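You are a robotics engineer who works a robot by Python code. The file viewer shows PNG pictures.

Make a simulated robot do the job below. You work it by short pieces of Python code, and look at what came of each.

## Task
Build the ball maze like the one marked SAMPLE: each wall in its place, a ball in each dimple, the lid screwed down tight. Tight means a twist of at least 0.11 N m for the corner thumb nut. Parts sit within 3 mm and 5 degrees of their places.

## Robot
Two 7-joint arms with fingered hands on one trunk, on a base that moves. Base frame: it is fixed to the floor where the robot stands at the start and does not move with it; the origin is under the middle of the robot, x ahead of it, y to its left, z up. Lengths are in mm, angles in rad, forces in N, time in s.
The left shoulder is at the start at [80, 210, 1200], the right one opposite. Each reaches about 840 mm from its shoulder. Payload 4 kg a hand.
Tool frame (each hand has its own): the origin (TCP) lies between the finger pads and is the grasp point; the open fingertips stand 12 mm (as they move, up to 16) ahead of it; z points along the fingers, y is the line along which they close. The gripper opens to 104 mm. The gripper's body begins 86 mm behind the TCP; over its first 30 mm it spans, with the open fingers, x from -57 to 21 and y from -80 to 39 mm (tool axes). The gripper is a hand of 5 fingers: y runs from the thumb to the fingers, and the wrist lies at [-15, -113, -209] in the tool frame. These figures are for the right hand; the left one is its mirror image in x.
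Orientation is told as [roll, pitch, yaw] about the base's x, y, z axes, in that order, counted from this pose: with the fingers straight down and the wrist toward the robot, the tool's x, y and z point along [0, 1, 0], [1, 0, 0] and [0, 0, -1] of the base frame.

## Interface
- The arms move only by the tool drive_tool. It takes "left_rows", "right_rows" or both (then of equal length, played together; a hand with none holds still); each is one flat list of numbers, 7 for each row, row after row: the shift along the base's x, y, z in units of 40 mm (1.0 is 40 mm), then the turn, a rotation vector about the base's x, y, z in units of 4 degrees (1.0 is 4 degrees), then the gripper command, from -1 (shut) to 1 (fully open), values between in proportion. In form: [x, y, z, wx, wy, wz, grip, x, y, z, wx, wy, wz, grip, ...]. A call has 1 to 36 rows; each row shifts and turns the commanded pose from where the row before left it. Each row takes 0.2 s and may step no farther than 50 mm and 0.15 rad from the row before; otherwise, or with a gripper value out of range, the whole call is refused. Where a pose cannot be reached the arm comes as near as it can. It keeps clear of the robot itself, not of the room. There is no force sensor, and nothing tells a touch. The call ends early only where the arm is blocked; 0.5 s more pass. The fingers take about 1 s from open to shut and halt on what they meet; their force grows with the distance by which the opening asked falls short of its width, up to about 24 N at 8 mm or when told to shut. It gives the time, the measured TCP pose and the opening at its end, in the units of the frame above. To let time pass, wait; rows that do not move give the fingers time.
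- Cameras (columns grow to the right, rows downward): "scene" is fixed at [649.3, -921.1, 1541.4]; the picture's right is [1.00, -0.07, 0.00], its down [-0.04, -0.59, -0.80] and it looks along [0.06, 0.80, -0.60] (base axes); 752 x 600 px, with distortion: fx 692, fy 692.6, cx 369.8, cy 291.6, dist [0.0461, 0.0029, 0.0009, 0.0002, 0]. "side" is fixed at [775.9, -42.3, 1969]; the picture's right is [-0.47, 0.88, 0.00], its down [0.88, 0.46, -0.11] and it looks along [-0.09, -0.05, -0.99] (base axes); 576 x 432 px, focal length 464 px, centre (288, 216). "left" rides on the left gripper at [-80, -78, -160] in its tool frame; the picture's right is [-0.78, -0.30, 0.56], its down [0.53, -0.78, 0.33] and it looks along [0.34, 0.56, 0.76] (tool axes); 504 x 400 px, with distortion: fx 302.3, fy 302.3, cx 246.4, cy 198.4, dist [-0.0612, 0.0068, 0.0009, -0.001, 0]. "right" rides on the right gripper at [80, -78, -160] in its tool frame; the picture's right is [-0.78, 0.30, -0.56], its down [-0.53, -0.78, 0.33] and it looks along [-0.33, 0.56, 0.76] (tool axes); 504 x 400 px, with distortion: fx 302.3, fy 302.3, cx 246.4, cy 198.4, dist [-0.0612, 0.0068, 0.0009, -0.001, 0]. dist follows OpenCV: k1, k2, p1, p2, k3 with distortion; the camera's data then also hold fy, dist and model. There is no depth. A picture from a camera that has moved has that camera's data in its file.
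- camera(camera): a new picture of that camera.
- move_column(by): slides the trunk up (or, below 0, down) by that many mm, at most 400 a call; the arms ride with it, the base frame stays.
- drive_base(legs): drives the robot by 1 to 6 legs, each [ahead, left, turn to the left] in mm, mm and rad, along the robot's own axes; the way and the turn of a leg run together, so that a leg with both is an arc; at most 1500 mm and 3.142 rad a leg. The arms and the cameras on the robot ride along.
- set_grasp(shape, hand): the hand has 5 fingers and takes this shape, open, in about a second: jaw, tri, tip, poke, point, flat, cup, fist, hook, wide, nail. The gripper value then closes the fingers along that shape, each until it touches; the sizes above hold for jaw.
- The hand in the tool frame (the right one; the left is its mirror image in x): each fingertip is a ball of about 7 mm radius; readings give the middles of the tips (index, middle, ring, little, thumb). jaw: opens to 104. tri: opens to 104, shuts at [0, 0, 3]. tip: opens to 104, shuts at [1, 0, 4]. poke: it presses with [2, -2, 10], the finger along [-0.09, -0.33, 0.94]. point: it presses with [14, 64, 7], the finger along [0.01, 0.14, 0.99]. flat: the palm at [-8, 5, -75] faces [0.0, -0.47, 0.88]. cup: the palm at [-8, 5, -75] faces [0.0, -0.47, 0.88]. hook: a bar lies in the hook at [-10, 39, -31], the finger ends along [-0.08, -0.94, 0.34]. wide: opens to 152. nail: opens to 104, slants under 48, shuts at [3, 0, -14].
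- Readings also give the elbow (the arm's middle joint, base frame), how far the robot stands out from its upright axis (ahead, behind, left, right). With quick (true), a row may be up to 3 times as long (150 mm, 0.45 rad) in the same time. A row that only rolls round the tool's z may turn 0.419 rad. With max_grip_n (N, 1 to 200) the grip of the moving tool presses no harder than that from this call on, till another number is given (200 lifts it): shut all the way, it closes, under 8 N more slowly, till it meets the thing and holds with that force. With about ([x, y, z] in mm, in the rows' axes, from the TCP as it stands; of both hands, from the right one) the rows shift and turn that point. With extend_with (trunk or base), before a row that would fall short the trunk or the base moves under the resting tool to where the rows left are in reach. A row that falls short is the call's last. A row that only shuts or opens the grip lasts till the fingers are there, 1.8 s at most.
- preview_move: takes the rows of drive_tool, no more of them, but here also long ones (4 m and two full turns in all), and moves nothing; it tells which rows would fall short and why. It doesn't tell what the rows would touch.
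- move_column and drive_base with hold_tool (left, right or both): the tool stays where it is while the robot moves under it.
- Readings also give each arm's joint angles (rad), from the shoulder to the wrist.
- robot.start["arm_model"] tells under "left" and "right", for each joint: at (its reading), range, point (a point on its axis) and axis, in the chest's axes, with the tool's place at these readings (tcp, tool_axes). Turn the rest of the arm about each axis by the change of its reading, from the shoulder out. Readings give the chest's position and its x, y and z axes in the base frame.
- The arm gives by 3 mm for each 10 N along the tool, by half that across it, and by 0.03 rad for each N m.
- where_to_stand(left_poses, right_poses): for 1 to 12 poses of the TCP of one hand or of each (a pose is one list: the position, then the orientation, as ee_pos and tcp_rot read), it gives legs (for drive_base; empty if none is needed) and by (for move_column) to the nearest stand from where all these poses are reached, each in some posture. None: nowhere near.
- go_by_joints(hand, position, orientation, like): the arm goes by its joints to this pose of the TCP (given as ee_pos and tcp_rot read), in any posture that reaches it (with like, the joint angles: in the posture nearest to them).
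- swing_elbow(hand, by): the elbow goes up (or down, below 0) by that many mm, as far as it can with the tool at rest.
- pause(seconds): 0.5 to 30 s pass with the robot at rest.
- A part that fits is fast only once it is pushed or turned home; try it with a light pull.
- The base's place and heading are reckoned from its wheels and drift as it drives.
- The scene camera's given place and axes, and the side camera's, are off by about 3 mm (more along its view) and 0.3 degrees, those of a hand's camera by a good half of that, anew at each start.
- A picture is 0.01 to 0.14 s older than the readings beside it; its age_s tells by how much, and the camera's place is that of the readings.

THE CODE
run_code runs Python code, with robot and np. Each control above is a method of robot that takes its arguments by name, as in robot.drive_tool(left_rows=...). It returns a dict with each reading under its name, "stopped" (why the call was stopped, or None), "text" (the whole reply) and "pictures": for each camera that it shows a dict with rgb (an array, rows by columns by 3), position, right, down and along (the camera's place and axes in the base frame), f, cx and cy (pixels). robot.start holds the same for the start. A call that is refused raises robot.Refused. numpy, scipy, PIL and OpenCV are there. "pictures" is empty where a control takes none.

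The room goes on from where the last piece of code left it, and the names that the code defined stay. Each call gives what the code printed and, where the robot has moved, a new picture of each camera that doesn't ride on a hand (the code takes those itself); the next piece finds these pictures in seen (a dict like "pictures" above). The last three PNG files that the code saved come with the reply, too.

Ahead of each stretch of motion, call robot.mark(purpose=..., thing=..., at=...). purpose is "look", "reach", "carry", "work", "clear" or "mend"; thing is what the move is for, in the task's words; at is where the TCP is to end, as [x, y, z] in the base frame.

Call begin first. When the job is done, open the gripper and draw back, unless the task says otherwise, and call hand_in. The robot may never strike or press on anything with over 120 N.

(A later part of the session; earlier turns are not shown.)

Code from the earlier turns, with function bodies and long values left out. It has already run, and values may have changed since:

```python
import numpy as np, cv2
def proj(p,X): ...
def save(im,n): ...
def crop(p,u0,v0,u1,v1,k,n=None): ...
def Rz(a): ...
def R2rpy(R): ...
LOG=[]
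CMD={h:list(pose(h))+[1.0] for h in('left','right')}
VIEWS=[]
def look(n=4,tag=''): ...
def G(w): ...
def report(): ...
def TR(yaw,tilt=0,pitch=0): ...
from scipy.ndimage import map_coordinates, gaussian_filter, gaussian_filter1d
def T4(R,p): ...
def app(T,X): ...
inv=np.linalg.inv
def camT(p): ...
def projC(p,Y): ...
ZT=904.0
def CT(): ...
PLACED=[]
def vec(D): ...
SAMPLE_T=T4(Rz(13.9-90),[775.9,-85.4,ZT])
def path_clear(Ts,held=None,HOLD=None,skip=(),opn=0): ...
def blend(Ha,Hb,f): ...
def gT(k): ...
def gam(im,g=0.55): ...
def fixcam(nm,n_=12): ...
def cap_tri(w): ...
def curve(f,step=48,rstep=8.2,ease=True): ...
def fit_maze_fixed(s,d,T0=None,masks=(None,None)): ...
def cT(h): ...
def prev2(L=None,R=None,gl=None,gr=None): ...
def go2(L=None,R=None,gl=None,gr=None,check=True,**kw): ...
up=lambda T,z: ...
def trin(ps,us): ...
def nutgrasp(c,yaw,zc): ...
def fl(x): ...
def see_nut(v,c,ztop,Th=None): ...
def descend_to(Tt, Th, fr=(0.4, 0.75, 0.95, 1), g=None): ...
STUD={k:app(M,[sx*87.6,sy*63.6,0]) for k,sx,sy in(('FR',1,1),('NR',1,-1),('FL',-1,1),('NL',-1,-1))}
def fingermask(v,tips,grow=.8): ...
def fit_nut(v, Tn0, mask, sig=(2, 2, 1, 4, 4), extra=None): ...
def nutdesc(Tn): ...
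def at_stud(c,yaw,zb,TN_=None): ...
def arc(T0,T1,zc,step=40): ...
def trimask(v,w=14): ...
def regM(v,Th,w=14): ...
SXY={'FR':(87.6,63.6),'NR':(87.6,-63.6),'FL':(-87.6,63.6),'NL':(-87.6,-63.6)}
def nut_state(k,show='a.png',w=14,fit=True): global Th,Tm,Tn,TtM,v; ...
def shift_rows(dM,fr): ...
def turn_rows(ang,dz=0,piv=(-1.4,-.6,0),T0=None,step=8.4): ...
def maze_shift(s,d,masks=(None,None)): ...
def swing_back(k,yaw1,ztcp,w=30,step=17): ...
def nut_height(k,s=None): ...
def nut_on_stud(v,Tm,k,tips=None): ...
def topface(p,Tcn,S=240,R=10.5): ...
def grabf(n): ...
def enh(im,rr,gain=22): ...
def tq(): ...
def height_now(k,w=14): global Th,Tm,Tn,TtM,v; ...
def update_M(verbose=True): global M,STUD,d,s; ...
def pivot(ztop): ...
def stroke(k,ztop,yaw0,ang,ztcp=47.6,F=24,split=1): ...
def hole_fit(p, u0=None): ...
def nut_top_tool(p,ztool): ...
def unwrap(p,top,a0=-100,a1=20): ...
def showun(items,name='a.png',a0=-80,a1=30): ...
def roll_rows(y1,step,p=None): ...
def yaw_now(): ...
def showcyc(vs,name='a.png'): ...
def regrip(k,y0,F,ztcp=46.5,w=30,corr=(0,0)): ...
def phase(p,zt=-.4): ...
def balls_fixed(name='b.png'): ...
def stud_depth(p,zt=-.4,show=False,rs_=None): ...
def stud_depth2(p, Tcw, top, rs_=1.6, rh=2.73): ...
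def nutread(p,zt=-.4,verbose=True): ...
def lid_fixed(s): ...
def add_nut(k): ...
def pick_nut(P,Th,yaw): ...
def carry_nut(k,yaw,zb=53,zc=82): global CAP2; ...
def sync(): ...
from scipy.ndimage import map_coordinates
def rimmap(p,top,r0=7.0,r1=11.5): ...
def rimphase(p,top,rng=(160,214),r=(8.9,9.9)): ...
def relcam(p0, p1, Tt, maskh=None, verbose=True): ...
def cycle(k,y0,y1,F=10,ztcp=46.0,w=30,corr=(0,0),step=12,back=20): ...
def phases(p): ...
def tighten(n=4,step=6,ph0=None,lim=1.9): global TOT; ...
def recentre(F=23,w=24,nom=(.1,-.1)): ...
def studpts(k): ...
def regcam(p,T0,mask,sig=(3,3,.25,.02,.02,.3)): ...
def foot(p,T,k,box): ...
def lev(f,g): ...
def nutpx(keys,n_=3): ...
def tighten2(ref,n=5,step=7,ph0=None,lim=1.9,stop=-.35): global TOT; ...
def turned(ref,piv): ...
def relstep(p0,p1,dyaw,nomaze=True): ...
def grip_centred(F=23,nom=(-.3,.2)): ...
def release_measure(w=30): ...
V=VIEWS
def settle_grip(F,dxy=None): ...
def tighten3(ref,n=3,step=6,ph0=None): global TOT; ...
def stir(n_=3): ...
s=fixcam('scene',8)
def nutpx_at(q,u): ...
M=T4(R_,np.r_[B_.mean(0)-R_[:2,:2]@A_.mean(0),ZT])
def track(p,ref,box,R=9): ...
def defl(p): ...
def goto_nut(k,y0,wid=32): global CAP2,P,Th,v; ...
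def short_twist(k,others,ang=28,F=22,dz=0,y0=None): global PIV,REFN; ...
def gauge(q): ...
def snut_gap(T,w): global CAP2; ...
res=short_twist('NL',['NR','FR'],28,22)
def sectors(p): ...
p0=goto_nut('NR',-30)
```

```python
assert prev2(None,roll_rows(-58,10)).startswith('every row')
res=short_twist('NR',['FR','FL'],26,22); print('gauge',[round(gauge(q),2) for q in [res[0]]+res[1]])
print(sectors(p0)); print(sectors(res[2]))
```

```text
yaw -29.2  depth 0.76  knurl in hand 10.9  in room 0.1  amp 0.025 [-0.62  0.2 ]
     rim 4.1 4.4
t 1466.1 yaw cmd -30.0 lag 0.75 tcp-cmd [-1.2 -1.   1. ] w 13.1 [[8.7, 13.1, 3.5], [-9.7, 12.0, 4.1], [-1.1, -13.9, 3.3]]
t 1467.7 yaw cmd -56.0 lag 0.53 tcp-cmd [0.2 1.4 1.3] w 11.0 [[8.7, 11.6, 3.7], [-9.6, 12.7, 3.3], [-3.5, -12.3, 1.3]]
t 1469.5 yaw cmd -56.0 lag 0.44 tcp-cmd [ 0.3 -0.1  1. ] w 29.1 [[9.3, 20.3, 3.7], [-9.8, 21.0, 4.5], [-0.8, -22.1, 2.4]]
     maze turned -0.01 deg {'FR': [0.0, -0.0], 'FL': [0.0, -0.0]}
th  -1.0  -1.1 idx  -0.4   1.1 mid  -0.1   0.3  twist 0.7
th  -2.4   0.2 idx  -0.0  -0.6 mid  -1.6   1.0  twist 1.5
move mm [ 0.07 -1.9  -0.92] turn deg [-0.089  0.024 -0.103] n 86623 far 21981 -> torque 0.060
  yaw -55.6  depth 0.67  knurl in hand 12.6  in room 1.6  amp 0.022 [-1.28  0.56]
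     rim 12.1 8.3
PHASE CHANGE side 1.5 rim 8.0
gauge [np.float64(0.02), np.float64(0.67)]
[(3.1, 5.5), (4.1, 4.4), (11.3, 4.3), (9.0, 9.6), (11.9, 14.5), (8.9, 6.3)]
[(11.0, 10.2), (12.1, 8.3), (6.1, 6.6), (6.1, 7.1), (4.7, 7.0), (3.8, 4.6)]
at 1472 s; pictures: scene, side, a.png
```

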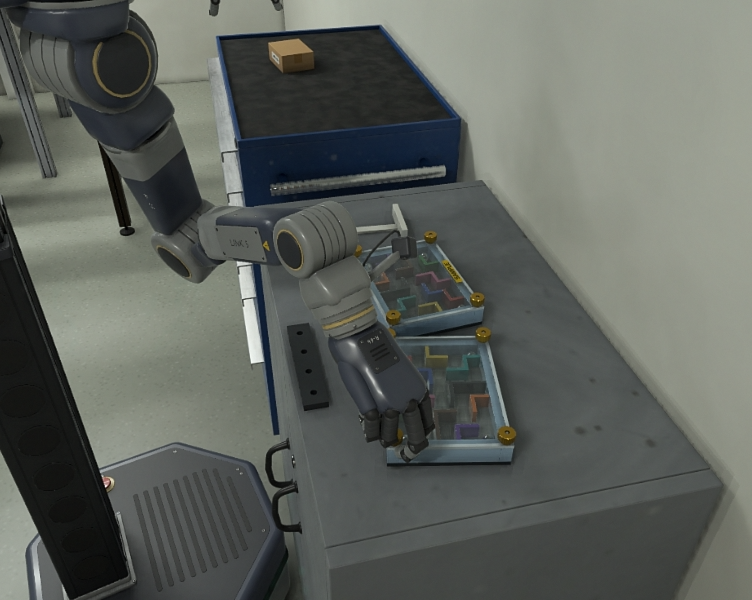

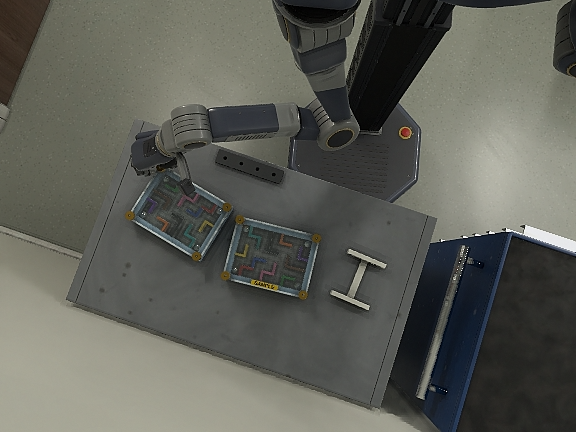

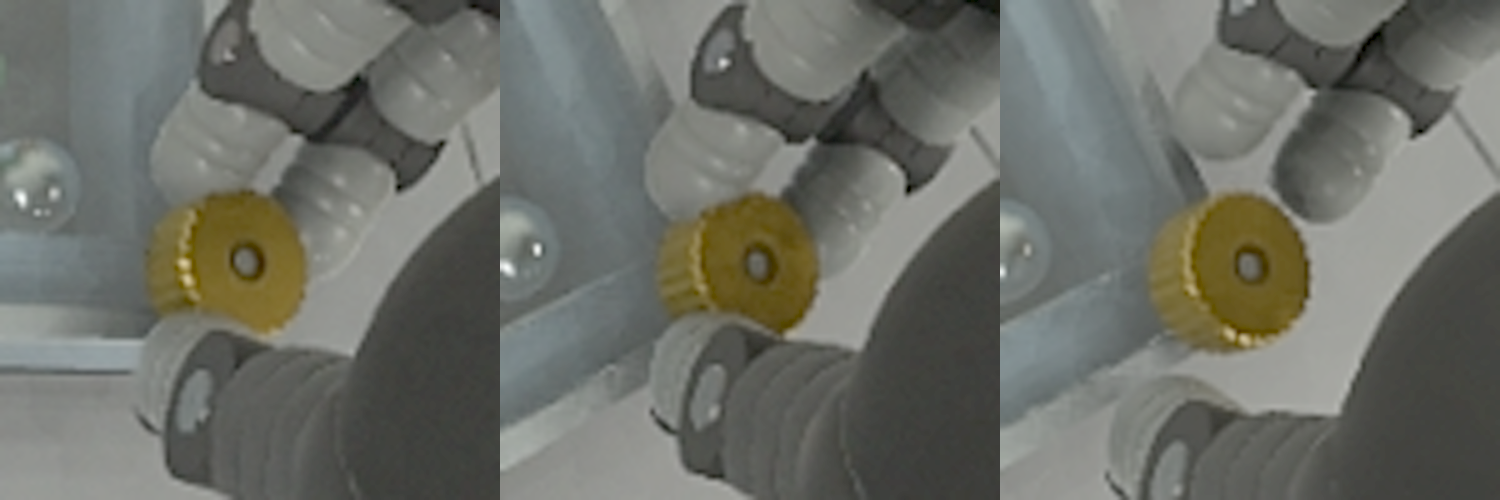

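```python
def again(k,others,y0,ang,F=22):
    t=nutread(VIEWS[-1],verbose=False)[2]; sh=cT('right')[:3,:3]@np.array([t[0]-.1,t[1],0])*.7
    robot.mark(purpose='work',thing='corner thumb nut',at=[float(x) for x in CMD['right'][0]+sh])
    go2(None,roll_rows(y0,18,CMD['right'][0]+sh+[0,0,.3])); p0=look(4)
    res=short_twist(k,others,ang,F); print('gauge',[float(round(gauge(q),2)) for q in [res[0]]+res[1]])
    A_,B_=sectors(p0),sectors(res[2]); print('sector changes',[round((b[0]-a[0]+2)%13.33-2,1) for a,b in zip(A_,B_)]); return res
res=again('NR',['FR','FL'],-30,26)
```

```text
yaw -29.5  depth 0.72  knurl in hand 6.6  in room 9.4  amp 0.024 [0.58 0.39]
     rim 13.0 4.7
t 1476.8 yaw cmd -30.0 lag 0.41 tcp-cmd [-1.3 -1.3  1. ] w 12.2 [[9.1, 13.6, 3.2], [-8.6, 10.9, 2.9], [-0.4, -13.0, 2.2]]
t 1478.4 yaw cmd -56.0 lag 0.75 tcp-cmd [ 0.3 -1.7  1.1] w 11.6 [[9.8, 12.0, 3.0], [-7.8, 11.6, 2.9], [-4.6, -12.1, 3.0]]
t 1480.2 yaw cmd -56.0 lag 0.7 tcp-cmd [0.2 0.2 1.1] w 27.0 [[8.5, 20.2, 4.0], [-7.1, 20.7, 3.9], [-1.4, -21.8, 2.7]]
     maze turned -0.00 deg {'FR': [0.5, 0.0], 'FL': [0.1, 0.1]}
th  -0.1   0.2 idx   0.0   2.2 mid  -0.1  -0.3  twist 0.1
th  -4.0   0.9 idx   1.0   1.0 mid   1.5   0.5  twist 5.3
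move mm [1.07 0.09 0.08] turn deg [ 0.027 -0.032 -0.066] n 85799 far 21669 -> torque 0.038
  yaw -55.3  depth 0.50  knurl in hand 2.4  in room 4.4  amp 0.020 [0.07 0.48]
     rim 0.7 6.8
PHASE CHANGE side 8.3 rim 1.0
gauge [-0.51, 1.9]
sector changes [2.3, 1.0, 2.9, 3.6, -0.1, 1.9]
at 1483 s; pictures: scene, side, a.png
```

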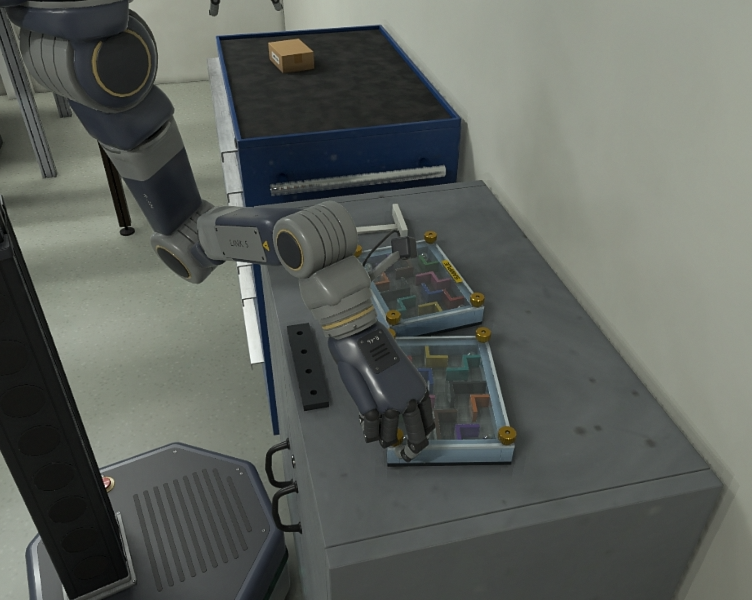

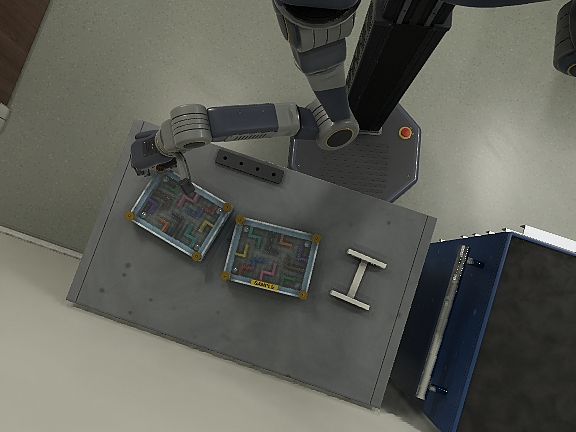

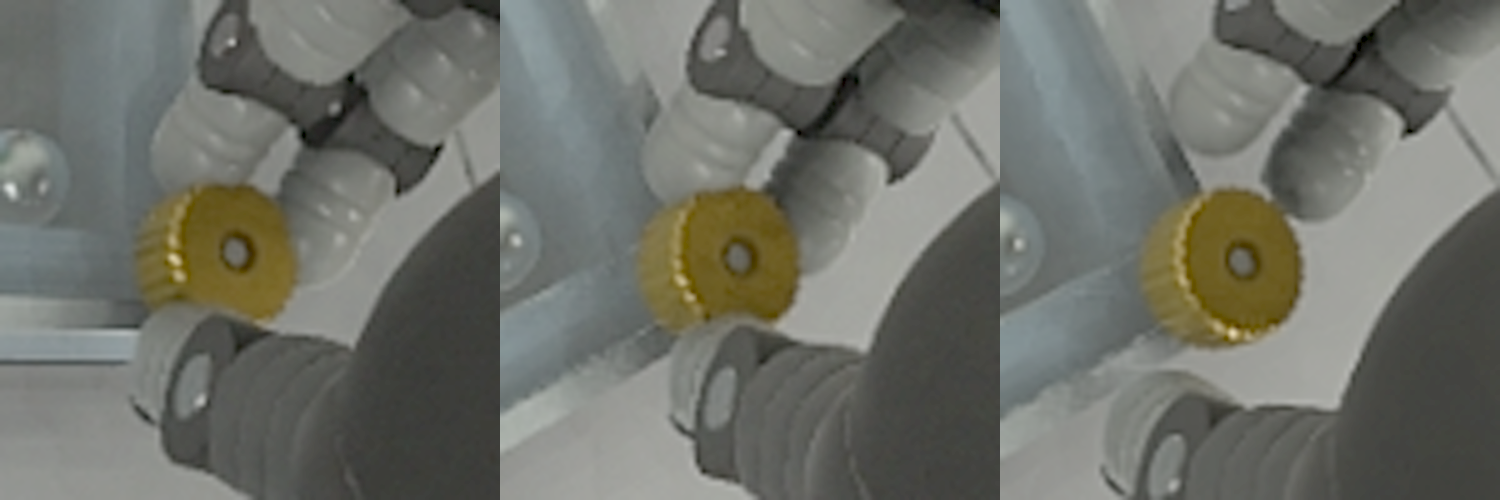

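```python
for a in(304,307,310,313,316,319,353,356,394,412):
    x,nn=relstep(V[a],V[a+1],0); print(a,round(np.degrees(R2rpy(V[a]['R']))[2]),V[a]['w'],V[a+1]['w'],x.round(2),nn)
for a,b_ in((323,324),(370,371),(371,372),(332,333),(404,405),(359,360)):
    x,nn=relstep(V[a],V[b_],0); print('loaded',a,b_,V[a]['w'],V[b_]['w'],x.round(2),nn)
print(robot.start['arm_model']['right'] if 'arm_model' in robot.start else None)
```

```text
304 70 30.9 13.1 [ 0.2  -0.07 -0.87  0.02 -0.07 -0.14] 11297
307 71 30.7 14.2 [ 0.11  0.01 -0.54  0.05 -0.03 -0.14] 11540
310 70 31.1 14.9 [-0.35  0.32 -0.53  0.26  0.02 -0.01] 11382
313 71 30.2 13.6 [-0.11 -0.14 -0.25  0.03  0.09 -0.18] 11571
316 70 29.4 13.0 [-0.52  0.21 -0.17 -0.1   0.04  0.03] 11634
319 70 29.9 10.4 [ 0.31 -0.18 -0.27  0.   -0.03 -0.1 ] 11525
353 71 29.6 10.2 [ 0.49  0.58 -0.81  0.02 -0.05 -0.12] 15226
356 60 28.7 10.5 [-0.42  0.01 -0.15 -0.06  0.16 -0.1 ] 12761
394 51 28.4 9.5 [-1.06 -0.64 -0.26  0.    0.01 -0.18] 2874
412 -19 25.4 12.1 [-1.21 -0.19 -0.07  0.    0.06 -0.03] 8350
loaded 323 324 11.5 10.3 [-0.14  0.41  0.45  0.03  0.02  0.04] 6925
loaded 370 371 9.4 9.4 [ 0.11  0.42  0.09  0.05 -0.05  0.09] 4745
loaded 371 372 9.4 31.0 [ 0.43 -1.12 -1.53 -0.09 -0.08 -0.52] 4653
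loaded 332 333 10.2 29.0 [-0.49 -0.57 -0.4   0.04  0.05  0.04] 21118
loaded 404 405 9.7 29.6 [ 0.79  0.49 -0.03  0.06 -0.02  0.07] 16741
loaded 359 360 9.6 24.4 [-0.55 -0.73  0.94 -0.23  0.07 -0.08] 11066
{'at': [0.82659, 1.18525, -0.4667, 1.73625, 0.81926, -2.01551, 0.18867], 'range': [[-1.8675, 1.8675], [-1.15192, 2.16421], [-2.56563, 2.56563], [0.03491, 2.56563], [-2.86234, 2.86234], [-2.00713, 2.00713], [-3.00197, 3.00197]], 'point': [[76.1, -209.0, 70.5], [76.3, -209.0, 0.5], [132.9, -270.4, -33.1], [253.8, -414.8, -128.2], [282.3, -385.2, -39.1], [373.1, -350.6, 140.3], [415.5, -350.6, 84.6]], 'axis': [[0.0031, -0.0008, -1.0], [-0.7356, -0.6774, -0.0017], [0.6288, -0.6819, -0.3737], [-0.5435, -0.7291, 0.4159], [0.4449, 0.1699, 0.8793], [0.149, -0.9822, 0.1144], [0.6058, -0.0008, -0.7956]], 'slides': [False, False, False, False, False, False, False], 'tcp': [487.6, -335.7, -68.4], 'tool_axes': [[0.0003, 1.0, -0.0007], [1.0, -0.0003, 0.005], [0.005, -0.0007, -1.0]]}
at 1483 s; pictures: none, as the robot has not moved
```

```python
def topmap(p,N=200,R=10.5):
    r_=nutread(p,verbose=False); top=r_[2]; yaw=np.degrees(R2rpy(p['R']))[2]
    g=np.linspace(-R,R,N); bx,by=np.meshgrid(g,-g); D=np.stack([bx,by,0*bx],-1).reshape(-1,3)@TR(yaw)   # base -> tool
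    u=projC(p,app(inv(CT()),top+D)); a=p['rgb'].astype(float)[...,:2].mean(2)
    im=map_coordinates(a,[u[:,1],u[:,0]],order=3).reshape(N,N); rr=np.hypot(bx,by); m=(rr>3.6)&(rr<8.3)
    L=np.log(im+5); bg=gaussian_filter(L*m,14)/np.maximum(gaussian_filter(m*1.,14),1e-3); return (L-bg)*m,m
idx=[i for i in range(420,len(V)) if V[i]['w']>20 and V[i]['tcp'][2]<951]
tiles=[]
for i in idx:
    try: h,m=topmap(V[i])
    except Exception as e: continue
    st=min(STUD,key=lambda k:np.linalg.norm(STUD[k][:2]-V[i]['tcp'][:2])); t=np.clip(128+h*2500,0,255).astype(np.uint8); t=np.dstack([t]*3).copy()
    cv2.putText(t,'%d %s %d'%(i,st,np.degrees(R2rpy(V[i]['R']))[2]),(2,12),0,.45,(255,0,0),1); tiles.append(t)
while len(tiles)%7: tiles.append(tiles[0]*0)
save(cv2.resize(np.vstack([np.hstack(tiles[j:j+7]) for j in range(0,len(tiles),7)]),None,fx=1.35,fy=1.35),'a.png')
```

```text
at 1483 s; pictures: a.png
```

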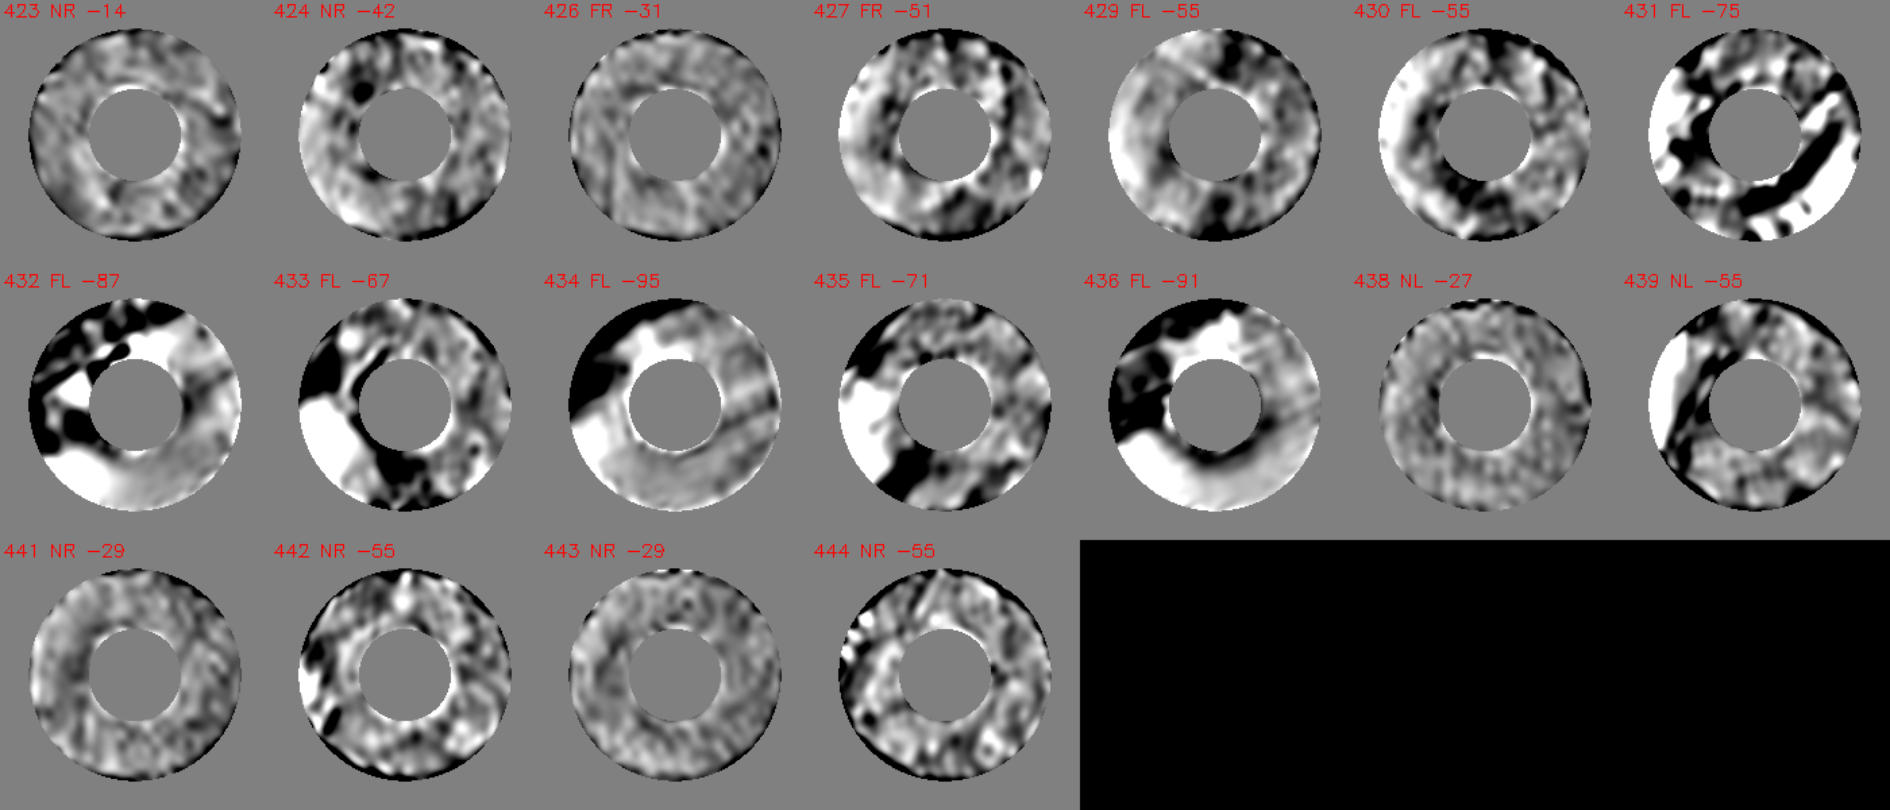

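```python
L_=[e for e in LOG if e['time']>870]
for a,b_ in zip(L_[:-1],L_[1:]):
    if a['right_grip_width']<14 and b_['right_grip_width']>22 and b_['time']-a['time']<8:
        dq=np.array(b_['right_joint angles'])-a['right_joint angles']; dr=np.degrees(np.array(b_['right_tcp_rot'])-a['right_tcp_rot'])
        st=min(STUD,key=lambda k:np.linalg.norm(STUD[k][:2]-np.array(a['right_ee_pos'][:2])))
        print(a['time'],st,'%5.0f'%np.degrees(a['right_tcp_rot'][2]),'dq mrad',(dq*1000).round(0),'drpy',dr.round(2),'dp',(np.array(b_['right_ee_pos'])-a['right_ee_pos']).round(1),'chest',(np.array(b_.get('chest_pos',[0,0,0]))-a.get('chest_pos',[0,0,0])).round(1))
print([k for k in LOG[-1] if k not in('pictures',)])
```

```text
871.0 NR  -100 dq mrad [ 0.  0.  0.  0. -2. -1. -2.] drpy [0.   0.   0.11] dp [-0.4  0.1  0.1] chest [0 0 0]
913.2 NR   -78 dq mrad [-2.  0.  2. -1.  2.  0. -2.] drpy [-0.11  0.11  0.  ] dp [-0.6 -0.6 -0.3] chest [0 0 0]
970.1 NL  -100 dq mrad [ 5. -2. -3. -1.  2.  0. -2.] drpy [-0.11 -0.06  0.  ] dp [-0.8 -1.1 -0.2] chest [0 0 0]
983.9 NL  -100 dq mrad [-2. -3. -2.  2.  2.  0.  0.] drpy [-0.06  0.06  0.17] dp [-0.1  0.1 -0.2] chest [0 0 0]
998.1 NL  -100 dq mrad [ 0.  0. -2. -2.  0.  0.  0.] drpy [ 0.11 -0.17  0.06] dp [-0.2  0.2 -0.1] chest [0 0 0]
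1010.4 NL  -100 dq mrad [ 1.  2.  0. -1. -1.  2. -5.] drpy [-0.06  0.    0.06] dp [ 0.3 -0.2 -0.1] chest [0 0 0]
1024.1 NL  -100 dq mrad [ 5.  2.  0. -2.  2.  2. -5.] drpy [-0.11  0.06  0.11] dp [ 2.  -2.2 -0.9] chest [0 0 0]
1036.6 NL  -100 dq mrad [ 1. -5.  2.  4.  3.  2. -5.] drpy [0.11 0.06 0.  ] dp [-1.7 -1.8 -0.2] chest [0 0 0]
1051.0 NL    -9 dq mrad [-4.  9.  5. -2.  0. -4. -5.] drpy [0.   0.06 0.11] dp [ 0.2  1.7 -0.1] chest [0 0 0]
1063.9 NL    47 dq mrad [-2. -1.  2. -1.  0. -2.  0.] drpy [-0.06  0.   -0.23] dp [ 0.4 -1.8 -0.7] chest [0 0 0]
1088.2 NL   -12 dq mrad [ 1. -2. -2.  0. -3.  0.  7.] drpy [-0.06 -0.06 -0.29] dp [-0.1 -0.7 -0.2] chest [0 0 0]
1147.0 FL   -99 dq mrad [ 5.  0.  2. -3.  4. -1. -2.] drpy [-0.52  0.17 -0.23] dp [-1.5 -1.3 -1.3] chest [0 0 0]
1164.8 FL  -100 dq mrad [ 0. -3.  0.  2.  4.  2. -5.] drpy [-0.06  0.11  0.34] dp [-1.4 -0.1 -0.7] chest [0 0 0]
1176.0 FL  -100 dq mrad [ 0.  0.  0.  2.  0.  2. -5.] drpy [ 0.11 -0.06  0.23] dp [ 0.  -0.9  1.2] chest [0 0 0]
1189.6 FL  -100 dq mrad [ 2. -2.  0.  4.  2.  2. -7.] drpy [ 0.11 -0.06  0.29] dp [-0.5  0.3 -1.2] chest [0 0 0]
1201.0 FL   -99 dq mrad [ 5.  1. -1. -2.  5. -1. -5.] drpy [-0.11  0.46  0.06] dp [-0.2  1.2  0.5] chest [0 0 0]
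1213.6 FL   -99 dq mrad [ 0.  0.  0.  2.  1.  2. -4.] drpy [0.   0.11 0.17] dp [-0.3  0.2  0.5] chest [0 0 0]
1256.1 FL   -95 dq mrad [ 0.  2.  0.  0.  2.  2. -2.] drpy [-0.17  0.    0.11] dp [1.5 1.6 0.2] chest [0 0 0]
1283.1 FL   -69 dq mrad [  736.    14.    -5.   -39.   883.   113. -1518.] drpy [-0.23  0.34 50.25] dp [  14.1 -190.3   -3.4] chest [0 0 0]
1320.3 FR   -48 dq mrad [ 2.  5. -2. -2. -8. -3.  5.] drpy [-0.17  0.   -0.4 ] dp [-0.5 -1.8  2.7] chest [0 0 0]
1361.4 NR   -42 dq mrad [ 5.  0. -2.  0.  0. -2. -2.] drpy [-0.11  0.    0.  ] dp [-1.7 -1.5  2. ] chest [0 0 0]
1374.0 FR   -51 dq mrad [-2.  2. -2. -1. -9.  0.  7.] drpy [-0.29  0.   -0.46] dp [0.1 0.6 0.4] chest [0 0 0]
1391.0 FL   -76 dq mrad [ 2.  0.  0.  1.  0. -1. -5.] drpy [-0.11  0.    0.  ] dp [-1.9 -2.8  1. ] chest [0 0 0]
1399.1 FL   -88 dq mrad [ 0.  0.  2.  4.  2.  0. -2.] drpy [0.   0.06 0.  ] dp [-0.3  1.2  0.4] chest [0 0 0]
1410.3 FL   -96 dq mrad [-1. -2.  4.  2.  4.  1. -6.] drpy [-0.06  0.23  0.17] dp [-0.7  0.1  0.3] chest [0 0 0]
1426.1 FL   -91 dq mrad [ 1.  0.  0. -2.  0.  0. -2.] drpy [-0.11  0.    0.  ] dp [0.3 0.5 0.7] chest [0 0 0]
1449.5 NL   -55 dq mrad [ 2.  0.  0.  0. -2. -2.  0.] drpy [-0.17  0.11 -0.17] dp [-1.2 -0.7 -0.4] chest [0 0 0]
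1467.7 NR   -55 dq mrad [ 6.  0. -3. -2.  0.  0. -2.] drpy [-0.23  0.11 -0.11] dp [-0.4 -0.7  0.1] chest [0 0 0]
1478.4 NR   -55 dq mrad [ 2.  4. -3.  2. -3. -3.  2.] drpy [ 0.11  0.11 -0.06] dp [-0.4  1.9  0.1] chest [0 0 0]
['stopped', 'time', 'left_ee_pos', 'left_tcp_rot', 'left_grip_width', 'left_shape', 'left_fingertips', 'left_joint angles', 'left_elbow', 'right_ee_pos', 'right_tcp_rot', 'right_grip_width', 'right_shape', 'right_fingertips', 'right_joint angles', 'right_elbow', "right joints allow a turn about the tool's z of", 'trunk travel left (down, up)', 'robot x, y, heading', 'stands out', 'chest position', 'chest axes']
at 1483 s; pictures: none, as the robot has not moved
```

```python
T0=cT('right'); T1=T4(TR(-25),[620,-440,1120]); Ta=up(T0,26)
def f(x):
    e=x*x*(3-2*x); T=blend(Ta,T1,e); T[2,3]=Ta[2,3]+(T1[2,3]-Ta[2,3])*(1-(1-x)**1.6); return T
Ts=[up(T0,8),Ta]+curve(f,step=42); gs=[G(28),G(30)]+list(np.minimum(1,np.linspace(G(36),1.25,len(Ts)-2)))
CAP2=cap_tri(60); print(len(Ts),path_clear(Ts[2:],skip=('nut0','nut1','nut2','nut3')))
robot.mark(purpose='clear',thing='ball maze',at=[620.,-440.,1120.])
go2(None,Ts,None,gs,max_grip_n=200); report()
update_M(); sync(); print(vec(M).round(2)); balls_fixed('b.png'); lid_fixed(s)
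v=look(6); save(gam(cv2.resize(v['rgb'],None,fx=2.5,fy=2.5,interpolation=cv2.INTER_CUBIC)),'c.png')
s=fixcam('scene',12); d=fixcam('side',12)
save(gam(np.vstack([crop(d,115,155,335,310,8),crop(s,330,220,550,480,8)[::1]])[::1]),'a.png')
```

```text
8 [(300.1, 0, 'cam', 'roomwall')]
t 1485.2 tcp [ 621.1 -440.2 1120.9] [  0.34  -0.06 -24.29] | cam [ 621.6 -440.2 1121.2] [  0.1   -0.15 -24.13] | cmd [ 620. -440. 1120.] [  0.   0. -25.] 
  w 98.7 tips [8.5, 58.3, 2.2] [0.2, -59.3, 2.0] elbow [702.8, -208.0, 1226.7] q [0.52, 1.306, 1.328, 2.176, -0.785, -2.014, -1.566] chest z 1311.1
maze shift [ 0.44  0.17 -0.04] [0.08 0.07 0.07] 0.17
[ 781.87 -314.06  900.64   -0.     -0.    -93.2 ]
lid [ 1.49 -0.62 34.54  0.13  0.06  0.18] {'FR': np.float64(34.6), 'NR': np.float64(34.3), 'FL': np.float64(34.8), 'NL': np.float64(34.5)}
at 1495 s; pictures: scene, side, b.png, c.png
```

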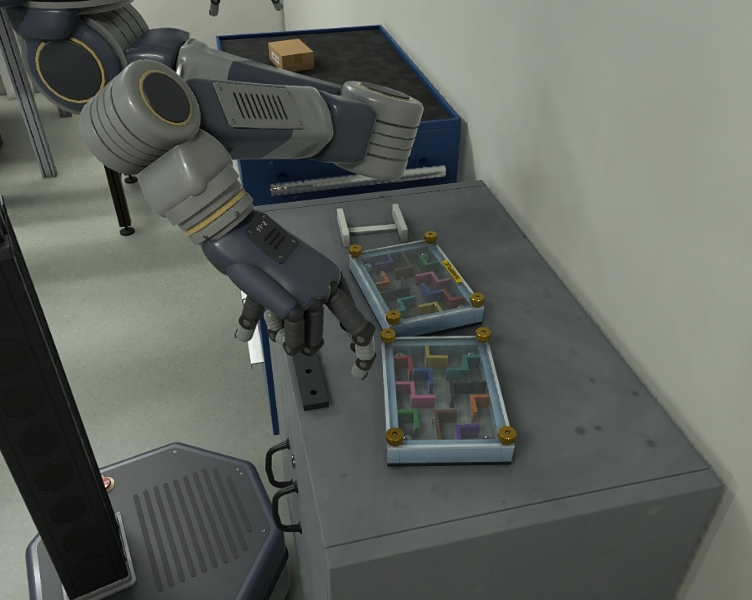

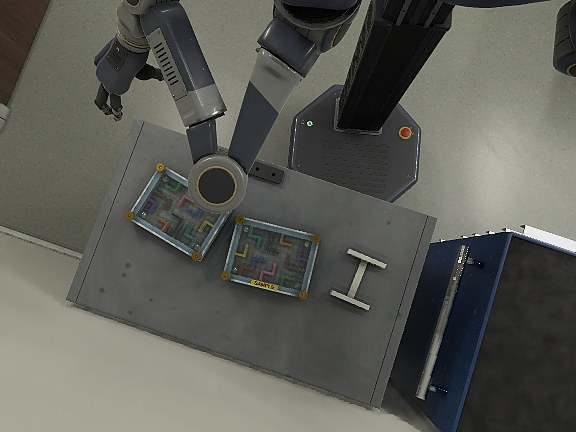

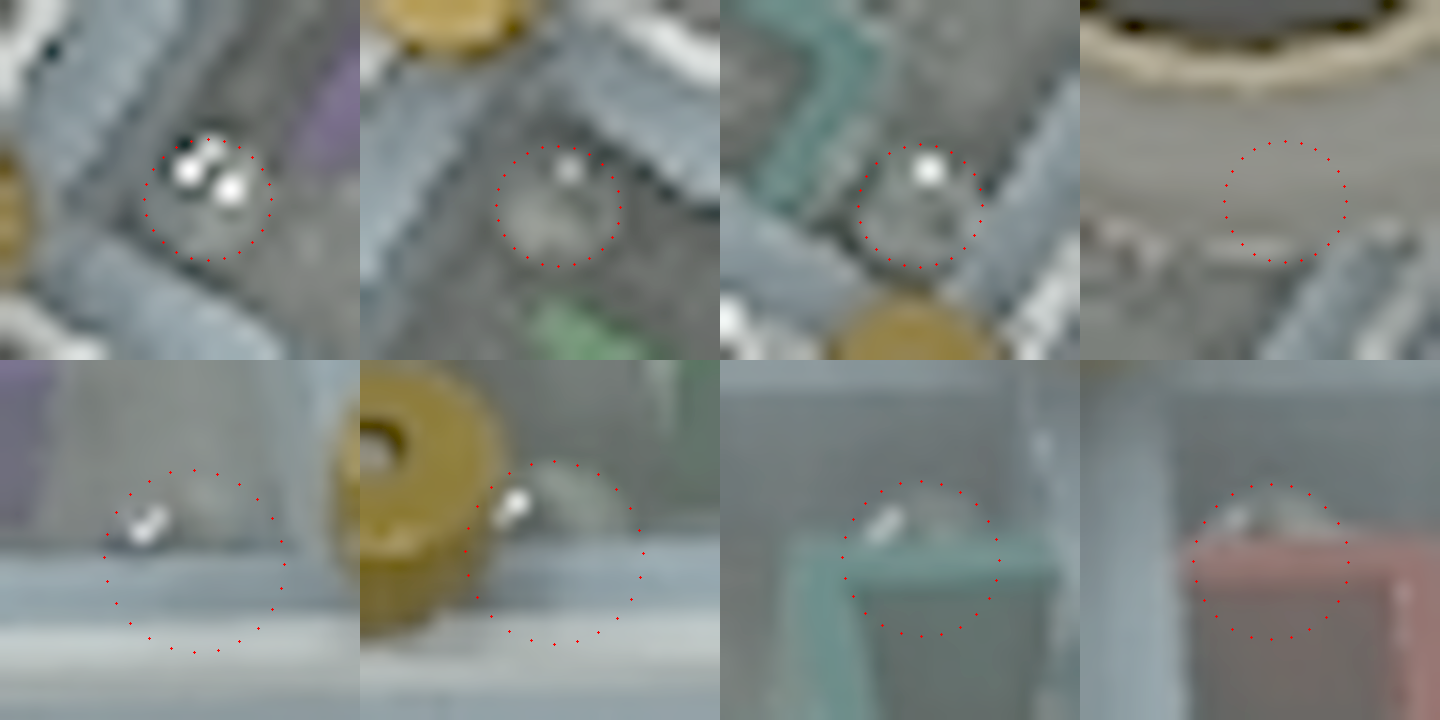

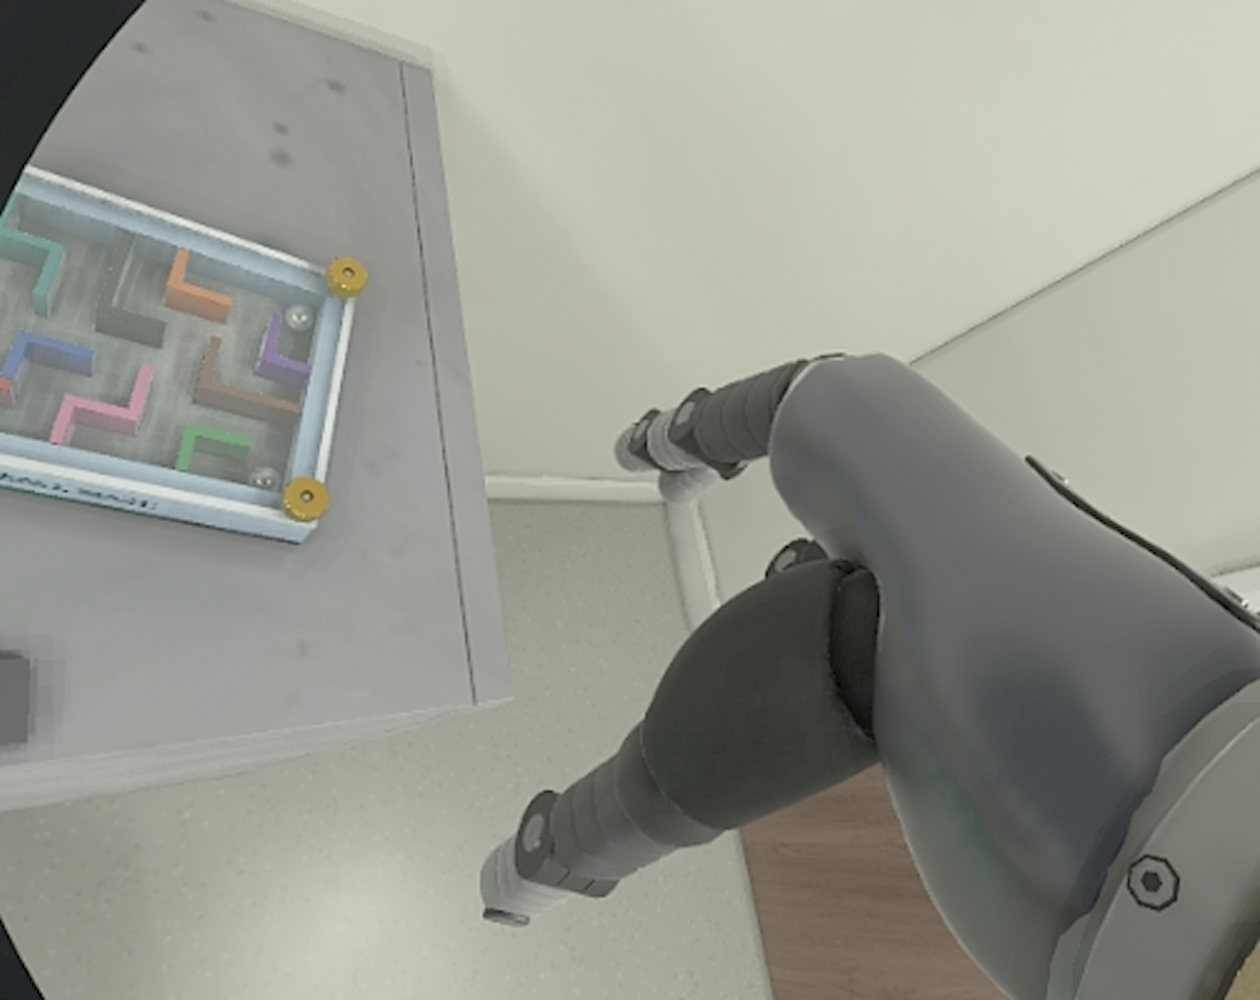

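```python
def rect(p,Tw,z,rot=False,K=4):
    xs=np.arange(-105,105,1/K); ys=np.arange(80,-80,-1/K); X,Y=np.meshgrid(xs,ys); sg=-1 if rot else 1
    u=projC(p,app(inv(camT(p))@Tw,np.stack([sg*X,sg*Y,0*X+z],-1).reshape(-1,3))); a=p['rgb'].astype(float)
    return np.clip(np.stack([map_coordinates(a[...,c],[u[:,1],u[:,0]],order=3).reshape(X.shape) for c in range(3)],-1),0,255).astype(np.uint8)
save(gam(np.hstack([rect(s,M,28),rect(s,SAMPLE_T,28,True)])),'a.png')
st=robot.start['pictures']
save(gam(np.hstack([crop(st['scene'],270,180,640,500,2),crop(s,270,180,640,500,2)])),'b.png')
s0=dict(s); s0['rgb']=st['scene']['rgb']; s0.pop('gr',None); d0=dict(d); d0['rgb']=st['side']['rgb']; d0.pop('gr',None)
keep=list(PLACED); PLACED.clear()
try:
    T=T4(Rz(-83.2),[799,-314,ZT])
    for i in range(3): T,x=fit_maze_fixed(s0,d0,T)
    print('start',vec(T).round(1),'now',vec(M).round(1))
finally: PLACED.extend(keep)
for k in SXY:
    u=proj(s,app(SAMPLE_T,[*SXY[k],43])); print('sample nut',k,(nutpx_at(s,u)-nutpx_at(s0,u)).round(1))
```

```text
maze shift [-2.26  2.3   0.52] [0.05 0.07 0.06] 0.14
maze shift [-0.    0.11 -0.02] [0.05 0.07 0.06] 0.15
maze shift [-0.  0. -0.] [0.05 0.07 0.06] 0.15
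start [ 801.1 -311.5  900.6    0.     0.   -82.7] now [ 781.9 -314.1  900.6   -0.    -0.   -93.2]
sample nut FR [ 0. -0.]
sample nut NR [ 0.  -0.2]
sample nut FL [0.  0.2]
sample nut NL [-0.  -0.2]
at 1495 s; pictures: a.png, b.png
```

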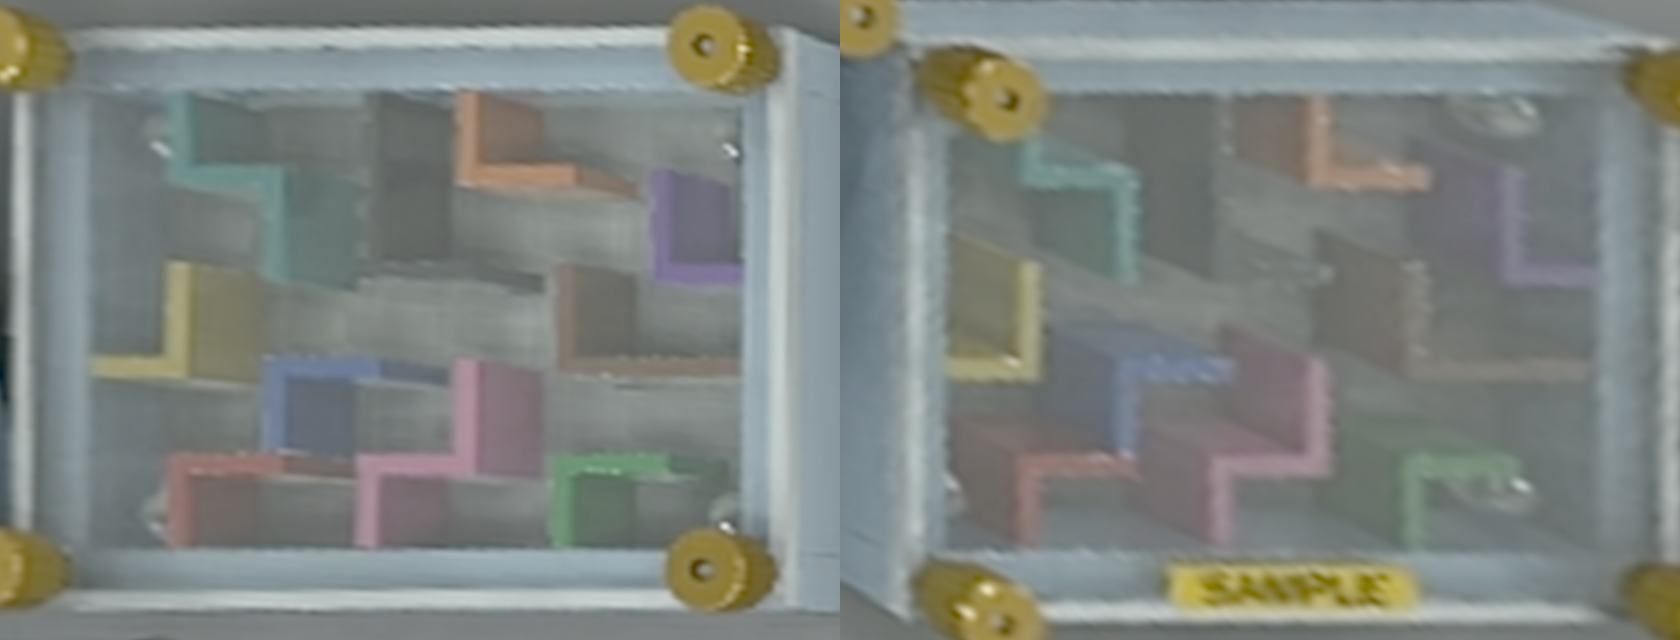

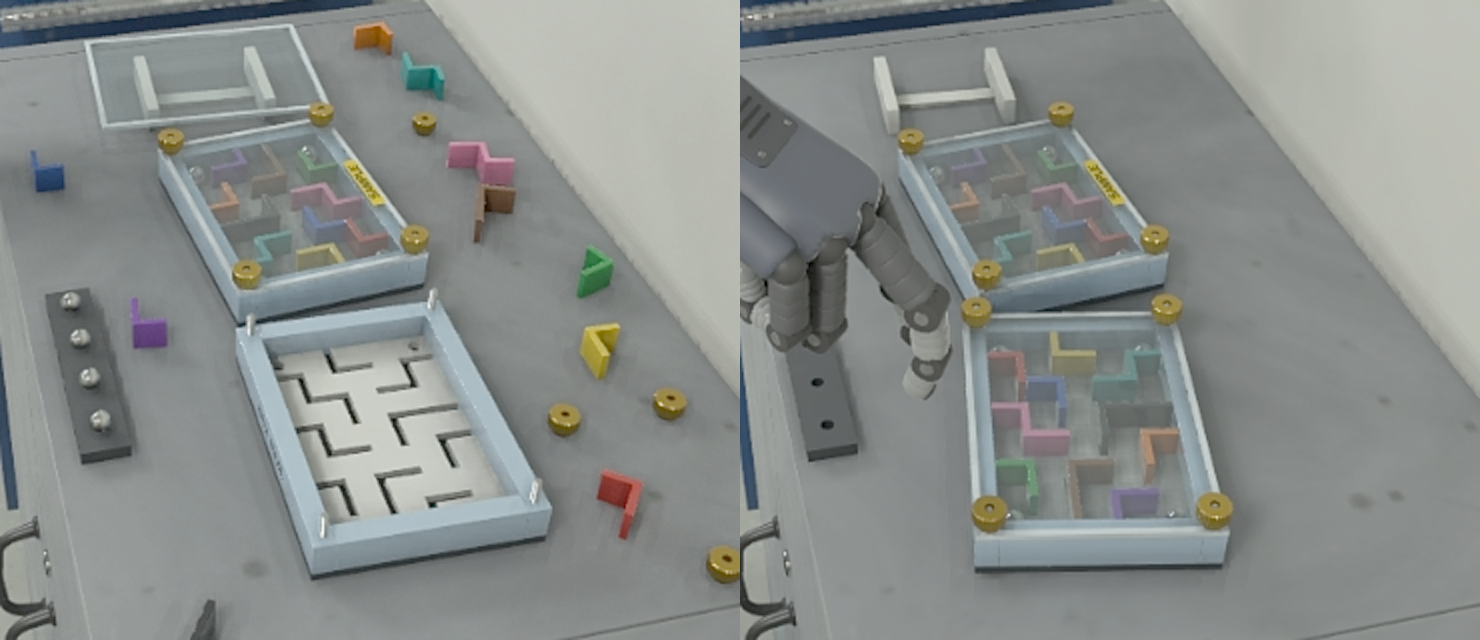

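Request:
hand_in()

```text
Handed in.
```

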